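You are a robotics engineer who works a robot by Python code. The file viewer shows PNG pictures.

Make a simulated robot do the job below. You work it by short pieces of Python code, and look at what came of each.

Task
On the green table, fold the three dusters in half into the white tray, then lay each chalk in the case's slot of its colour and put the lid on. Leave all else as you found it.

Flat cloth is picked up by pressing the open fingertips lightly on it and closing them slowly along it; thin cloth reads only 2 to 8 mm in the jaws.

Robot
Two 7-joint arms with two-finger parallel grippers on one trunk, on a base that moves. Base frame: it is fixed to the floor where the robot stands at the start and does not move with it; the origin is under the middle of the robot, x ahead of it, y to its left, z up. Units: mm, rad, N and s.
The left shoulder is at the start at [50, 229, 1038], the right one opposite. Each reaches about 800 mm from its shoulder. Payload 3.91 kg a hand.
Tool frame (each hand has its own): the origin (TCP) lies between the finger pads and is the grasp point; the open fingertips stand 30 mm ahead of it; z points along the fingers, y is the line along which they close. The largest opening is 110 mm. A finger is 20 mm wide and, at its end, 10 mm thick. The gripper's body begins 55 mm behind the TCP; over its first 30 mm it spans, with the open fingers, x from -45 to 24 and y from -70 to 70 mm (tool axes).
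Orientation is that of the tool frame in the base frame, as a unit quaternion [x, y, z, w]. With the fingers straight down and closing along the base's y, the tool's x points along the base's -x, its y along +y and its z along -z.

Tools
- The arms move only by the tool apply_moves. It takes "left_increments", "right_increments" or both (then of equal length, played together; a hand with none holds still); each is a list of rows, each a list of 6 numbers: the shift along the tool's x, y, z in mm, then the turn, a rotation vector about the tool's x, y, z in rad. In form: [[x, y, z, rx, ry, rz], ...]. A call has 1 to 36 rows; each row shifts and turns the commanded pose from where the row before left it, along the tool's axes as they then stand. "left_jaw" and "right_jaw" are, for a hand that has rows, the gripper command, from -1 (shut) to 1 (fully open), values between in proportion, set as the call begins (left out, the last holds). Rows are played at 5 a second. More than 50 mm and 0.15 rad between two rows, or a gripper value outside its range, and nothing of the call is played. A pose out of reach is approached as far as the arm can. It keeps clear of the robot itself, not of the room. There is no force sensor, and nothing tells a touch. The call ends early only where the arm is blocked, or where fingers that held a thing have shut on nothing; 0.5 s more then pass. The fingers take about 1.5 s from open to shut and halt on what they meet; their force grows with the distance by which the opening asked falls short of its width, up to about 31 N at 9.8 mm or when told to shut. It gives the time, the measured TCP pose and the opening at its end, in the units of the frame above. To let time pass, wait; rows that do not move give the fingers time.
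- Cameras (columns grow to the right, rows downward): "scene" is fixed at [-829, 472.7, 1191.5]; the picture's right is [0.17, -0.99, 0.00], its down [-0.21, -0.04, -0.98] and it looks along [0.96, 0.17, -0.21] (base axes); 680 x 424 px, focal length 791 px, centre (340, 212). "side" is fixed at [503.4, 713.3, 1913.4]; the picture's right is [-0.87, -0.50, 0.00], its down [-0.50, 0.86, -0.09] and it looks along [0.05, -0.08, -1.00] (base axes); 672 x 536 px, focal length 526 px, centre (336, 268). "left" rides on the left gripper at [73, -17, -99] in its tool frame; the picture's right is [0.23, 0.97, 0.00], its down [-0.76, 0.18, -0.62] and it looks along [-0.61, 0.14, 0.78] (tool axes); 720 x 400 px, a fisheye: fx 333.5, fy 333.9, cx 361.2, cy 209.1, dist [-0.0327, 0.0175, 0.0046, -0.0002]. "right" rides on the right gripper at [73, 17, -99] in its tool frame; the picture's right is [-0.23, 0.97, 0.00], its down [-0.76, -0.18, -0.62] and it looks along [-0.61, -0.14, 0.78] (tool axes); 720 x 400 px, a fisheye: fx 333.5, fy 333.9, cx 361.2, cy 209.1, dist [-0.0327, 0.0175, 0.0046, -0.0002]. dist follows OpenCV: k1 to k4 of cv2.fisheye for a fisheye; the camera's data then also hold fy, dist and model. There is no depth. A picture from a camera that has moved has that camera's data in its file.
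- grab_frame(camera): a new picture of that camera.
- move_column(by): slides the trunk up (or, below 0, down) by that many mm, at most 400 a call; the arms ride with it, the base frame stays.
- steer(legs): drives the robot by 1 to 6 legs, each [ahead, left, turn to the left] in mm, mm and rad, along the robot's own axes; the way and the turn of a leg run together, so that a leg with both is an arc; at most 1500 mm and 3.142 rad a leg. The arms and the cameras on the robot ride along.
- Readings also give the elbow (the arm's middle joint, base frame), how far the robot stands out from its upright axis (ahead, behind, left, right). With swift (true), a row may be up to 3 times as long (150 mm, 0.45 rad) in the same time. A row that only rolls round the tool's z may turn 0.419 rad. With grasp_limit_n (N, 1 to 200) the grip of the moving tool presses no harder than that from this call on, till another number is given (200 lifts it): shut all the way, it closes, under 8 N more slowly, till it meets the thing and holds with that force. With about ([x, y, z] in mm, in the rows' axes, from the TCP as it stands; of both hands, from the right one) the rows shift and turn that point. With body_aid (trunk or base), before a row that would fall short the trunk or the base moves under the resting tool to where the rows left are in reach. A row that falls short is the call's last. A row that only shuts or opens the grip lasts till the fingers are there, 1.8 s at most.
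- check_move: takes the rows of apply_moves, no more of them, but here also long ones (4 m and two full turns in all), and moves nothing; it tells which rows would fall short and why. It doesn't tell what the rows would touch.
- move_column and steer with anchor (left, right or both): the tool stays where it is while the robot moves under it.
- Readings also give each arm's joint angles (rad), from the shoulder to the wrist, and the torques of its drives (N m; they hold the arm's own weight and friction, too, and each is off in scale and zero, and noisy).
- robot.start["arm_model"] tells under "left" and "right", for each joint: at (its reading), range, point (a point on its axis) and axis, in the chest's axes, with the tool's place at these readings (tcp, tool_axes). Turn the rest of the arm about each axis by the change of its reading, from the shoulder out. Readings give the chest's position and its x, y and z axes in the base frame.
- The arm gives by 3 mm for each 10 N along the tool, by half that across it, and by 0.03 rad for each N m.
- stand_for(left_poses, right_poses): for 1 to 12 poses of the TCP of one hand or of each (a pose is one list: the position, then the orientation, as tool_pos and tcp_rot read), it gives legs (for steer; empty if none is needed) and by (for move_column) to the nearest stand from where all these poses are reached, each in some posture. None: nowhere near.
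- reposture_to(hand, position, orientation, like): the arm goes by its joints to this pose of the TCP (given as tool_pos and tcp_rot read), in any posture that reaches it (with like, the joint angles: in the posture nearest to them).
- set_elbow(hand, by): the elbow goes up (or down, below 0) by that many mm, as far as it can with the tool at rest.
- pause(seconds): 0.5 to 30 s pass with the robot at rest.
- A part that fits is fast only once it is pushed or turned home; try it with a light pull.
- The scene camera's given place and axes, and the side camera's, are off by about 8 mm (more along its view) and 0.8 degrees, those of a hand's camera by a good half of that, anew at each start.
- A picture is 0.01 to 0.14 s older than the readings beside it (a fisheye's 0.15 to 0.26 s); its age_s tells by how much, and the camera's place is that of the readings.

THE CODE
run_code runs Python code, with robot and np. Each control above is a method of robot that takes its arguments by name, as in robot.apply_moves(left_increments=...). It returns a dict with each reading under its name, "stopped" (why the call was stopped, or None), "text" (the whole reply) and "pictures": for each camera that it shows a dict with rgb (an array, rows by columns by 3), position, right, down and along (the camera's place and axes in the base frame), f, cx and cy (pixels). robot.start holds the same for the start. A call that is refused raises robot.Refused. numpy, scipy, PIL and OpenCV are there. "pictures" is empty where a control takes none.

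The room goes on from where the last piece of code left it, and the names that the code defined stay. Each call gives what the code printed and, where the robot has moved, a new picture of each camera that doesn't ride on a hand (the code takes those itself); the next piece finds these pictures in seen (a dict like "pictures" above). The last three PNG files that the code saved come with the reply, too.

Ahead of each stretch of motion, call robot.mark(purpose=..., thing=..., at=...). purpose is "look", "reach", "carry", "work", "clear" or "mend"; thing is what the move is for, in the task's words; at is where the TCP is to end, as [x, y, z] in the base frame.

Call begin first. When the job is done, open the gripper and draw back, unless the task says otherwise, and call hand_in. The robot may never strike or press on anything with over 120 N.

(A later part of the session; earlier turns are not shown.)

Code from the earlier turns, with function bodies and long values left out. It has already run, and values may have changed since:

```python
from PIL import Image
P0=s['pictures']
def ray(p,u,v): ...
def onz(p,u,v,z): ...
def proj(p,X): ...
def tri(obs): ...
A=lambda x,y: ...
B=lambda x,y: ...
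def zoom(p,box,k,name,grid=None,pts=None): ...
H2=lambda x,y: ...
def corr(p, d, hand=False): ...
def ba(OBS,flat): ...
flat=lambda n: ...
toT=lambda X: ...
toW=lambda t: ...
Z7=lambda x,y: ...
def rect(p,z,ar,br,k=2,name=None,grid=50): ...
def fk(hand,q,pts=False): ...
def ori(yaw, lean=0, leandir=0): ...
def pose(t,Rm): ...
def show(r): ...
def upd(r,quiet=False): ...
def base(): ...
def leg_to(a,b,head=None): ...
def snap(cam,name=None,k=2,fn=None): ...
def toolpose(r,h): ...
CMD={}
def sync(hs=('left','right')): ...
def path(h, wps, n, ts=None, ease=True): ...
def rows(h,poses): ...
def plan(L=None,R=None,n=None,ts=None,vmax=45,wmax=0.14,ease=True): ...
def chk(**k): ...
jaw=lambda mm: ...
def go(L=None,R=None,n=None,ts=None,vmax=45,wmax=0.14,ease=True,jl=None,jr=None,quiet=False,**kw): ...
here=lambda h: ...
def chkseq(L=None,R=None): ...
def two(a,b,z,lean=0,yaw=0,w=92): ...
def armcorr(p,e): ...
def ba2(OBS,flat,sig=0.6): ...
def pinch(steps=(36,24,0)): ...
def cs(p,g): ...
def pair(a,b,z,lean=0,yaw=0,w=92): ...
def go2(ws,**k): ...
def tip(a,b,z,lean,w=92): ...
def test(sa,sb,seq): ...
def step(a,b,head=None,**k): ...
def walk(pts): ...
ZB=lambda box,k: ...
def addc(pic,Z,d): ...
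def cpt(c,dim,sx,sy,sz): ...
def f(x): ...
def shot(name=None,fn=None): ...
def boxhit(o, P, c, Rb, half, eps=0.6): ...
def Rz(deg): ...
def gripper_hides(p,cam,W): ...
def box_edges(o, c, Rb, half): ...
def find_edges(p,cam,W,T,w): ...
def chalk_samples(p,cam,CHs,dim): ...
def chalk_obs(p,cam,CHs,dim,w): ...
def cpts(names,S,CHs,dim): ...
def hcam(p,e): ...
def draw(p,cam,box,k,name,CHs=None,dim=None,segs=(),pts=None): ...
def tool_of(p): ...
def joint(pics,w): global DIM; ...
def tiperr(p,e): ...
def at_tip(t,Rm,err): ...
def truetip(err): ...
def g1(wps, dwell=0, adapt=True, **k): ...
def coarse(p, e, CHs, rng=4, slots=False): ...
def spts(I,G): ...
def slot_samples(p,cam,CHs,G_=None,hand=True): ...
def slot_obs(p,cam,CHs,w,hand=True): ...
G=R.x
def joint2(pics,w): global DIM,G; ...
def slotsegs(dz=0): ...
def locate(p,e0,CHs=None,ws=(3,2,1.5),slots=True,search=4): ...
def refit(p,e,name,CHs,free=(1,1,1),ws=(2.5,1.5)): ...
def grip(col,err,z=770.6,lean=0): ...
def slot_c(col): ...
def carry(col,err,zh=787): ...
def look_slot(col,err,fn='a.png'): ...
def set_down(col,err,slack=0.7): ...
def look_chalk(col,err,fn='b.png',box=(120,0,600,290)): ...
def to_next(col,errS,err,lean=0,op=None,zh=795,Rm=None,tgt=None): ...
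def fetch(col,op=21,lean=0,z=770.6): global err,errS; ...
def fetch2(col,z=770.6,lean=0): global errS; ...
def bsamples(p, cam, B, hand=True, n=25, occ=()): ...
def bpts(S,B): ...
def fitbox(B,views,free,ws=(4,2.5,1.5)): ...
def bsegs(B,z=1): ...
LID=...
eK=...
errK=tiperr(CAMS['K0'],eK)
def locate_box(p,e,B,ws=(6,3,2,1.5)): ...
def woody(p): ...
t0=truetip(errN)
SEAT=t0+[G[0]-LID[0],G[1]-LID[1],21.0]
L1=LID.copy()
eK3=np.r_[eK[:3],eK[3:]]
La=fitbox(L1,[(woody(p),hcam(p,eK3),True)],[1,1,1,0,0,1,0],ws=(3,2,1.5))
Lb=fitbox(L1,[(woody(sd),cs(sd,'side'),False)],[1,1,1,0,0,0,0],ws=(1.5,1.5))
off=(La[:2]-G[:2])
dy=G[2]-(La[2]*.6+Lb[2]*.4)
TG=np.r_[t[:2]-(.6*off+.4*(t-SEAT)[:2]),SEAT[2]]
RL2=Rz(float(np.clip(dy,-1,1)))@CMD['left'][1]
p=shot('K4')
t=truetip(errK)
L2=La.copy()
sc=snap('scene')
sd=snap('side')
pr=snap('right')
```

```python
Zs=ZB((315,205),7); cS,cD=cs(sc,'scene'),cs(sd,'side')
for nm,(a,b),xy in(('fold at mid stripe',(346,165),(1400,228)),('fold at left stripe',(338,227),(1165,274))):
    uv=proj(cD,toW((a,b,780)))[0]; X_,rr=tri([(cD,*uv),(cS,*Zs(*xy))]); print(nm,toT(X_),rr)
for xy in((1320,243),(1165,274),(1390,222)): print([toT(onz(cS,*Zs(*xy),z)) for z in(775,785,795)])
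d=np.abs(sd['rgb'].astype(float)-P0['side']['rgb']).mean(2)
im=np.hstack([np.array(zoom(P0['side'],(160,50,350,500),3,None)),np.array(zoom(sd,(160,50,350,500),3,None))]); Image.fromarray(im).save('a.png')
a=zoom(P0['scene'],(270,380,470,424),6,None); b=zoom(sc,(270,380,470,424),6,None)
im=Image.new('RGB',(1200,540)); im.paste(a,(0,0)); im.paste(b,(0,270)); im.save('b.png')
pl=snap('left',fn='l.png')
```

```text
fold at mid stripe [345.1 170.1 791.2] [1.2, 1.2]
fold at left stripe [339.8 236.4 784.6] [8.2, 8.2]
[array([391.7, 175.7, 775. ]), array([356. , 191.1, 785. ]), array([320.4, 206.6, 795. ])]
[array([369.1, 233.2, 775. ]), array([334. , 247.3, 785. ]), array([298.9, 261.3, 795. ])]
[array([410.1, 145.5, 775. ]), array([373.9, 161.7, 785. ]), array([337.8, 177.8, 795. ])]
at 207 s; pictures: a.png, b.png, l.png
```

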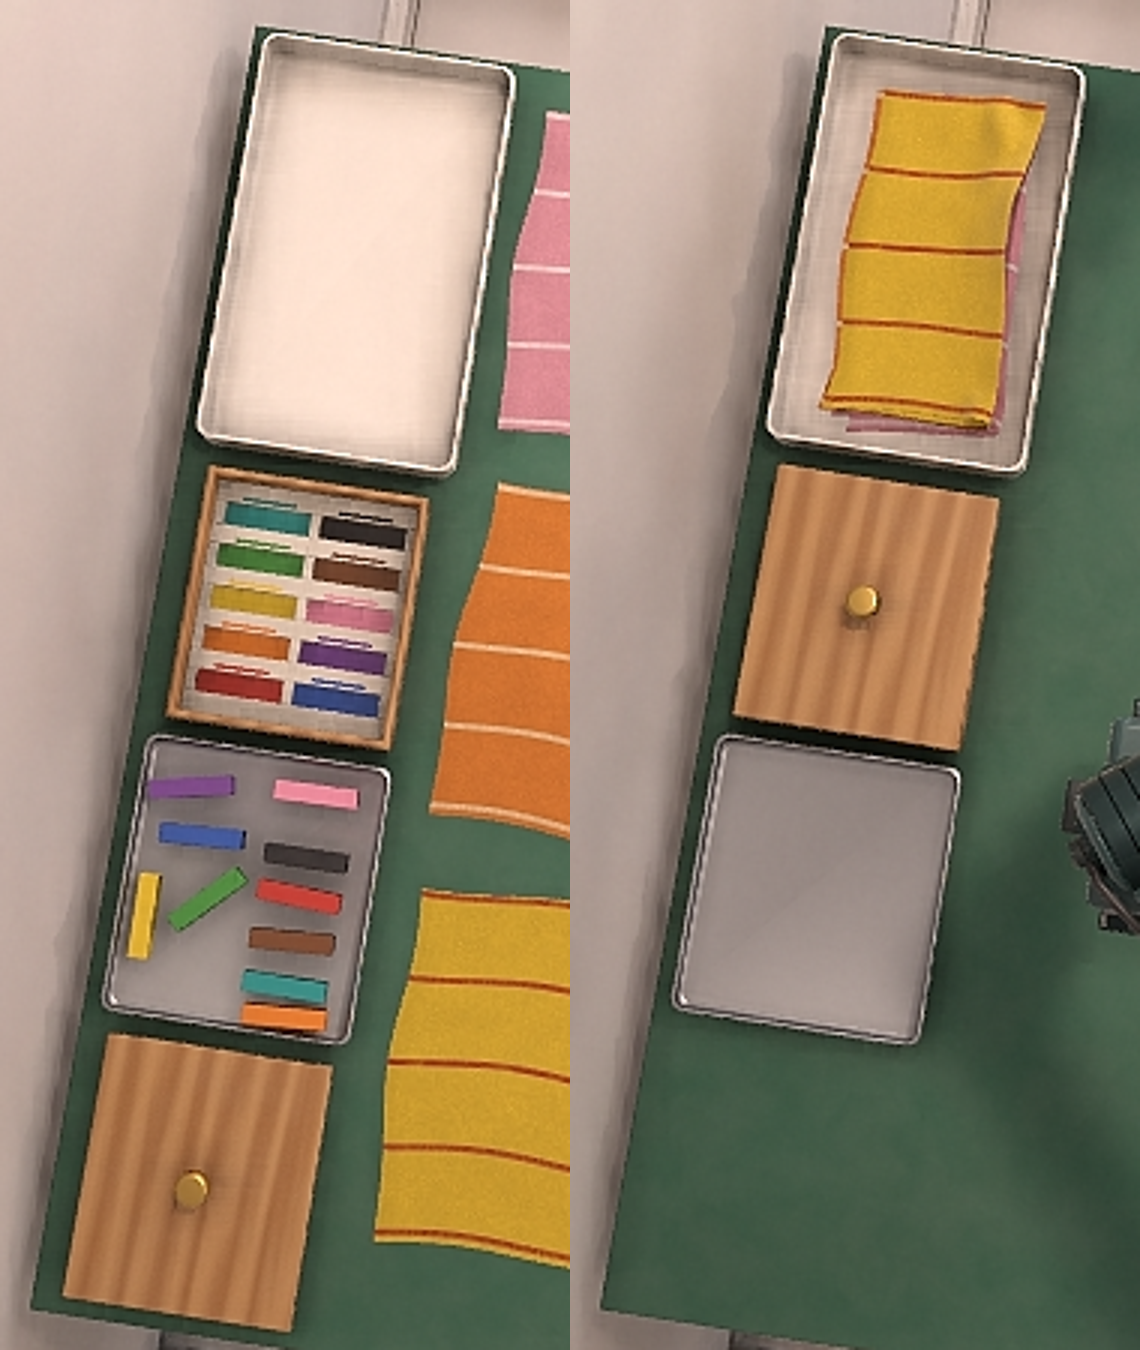

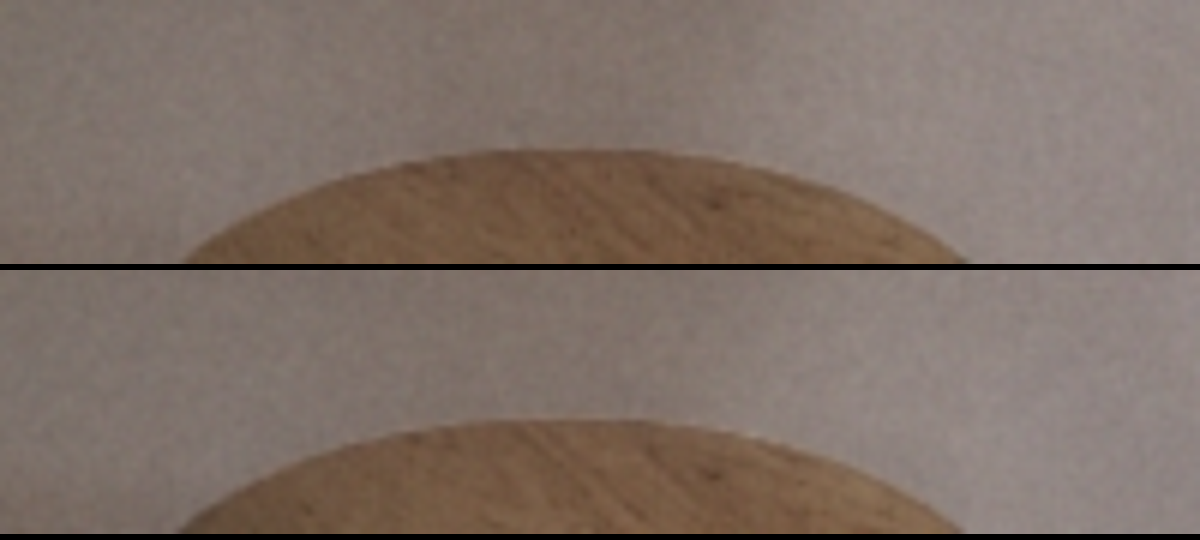

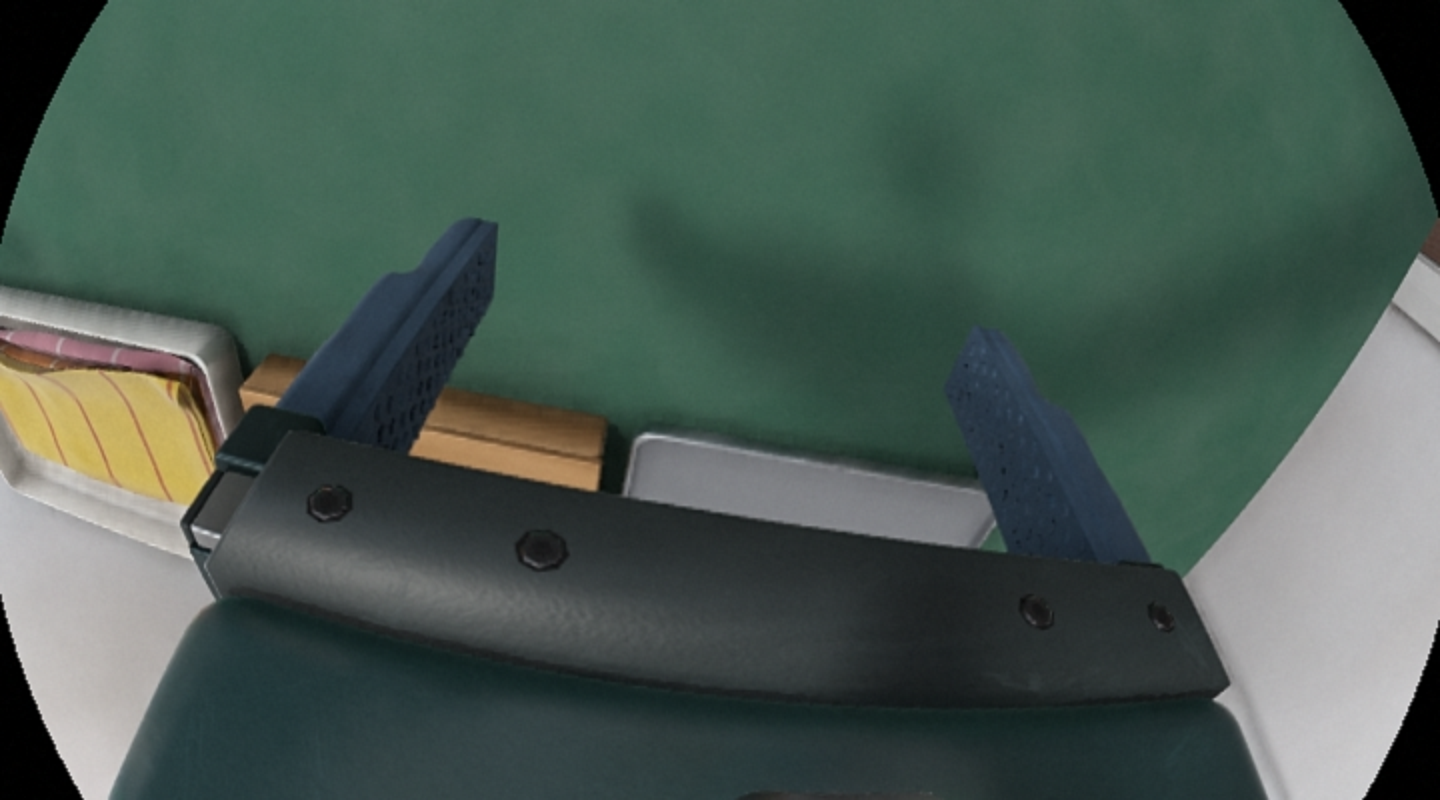

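Request:
hand_in()

```text
Handed in.
```

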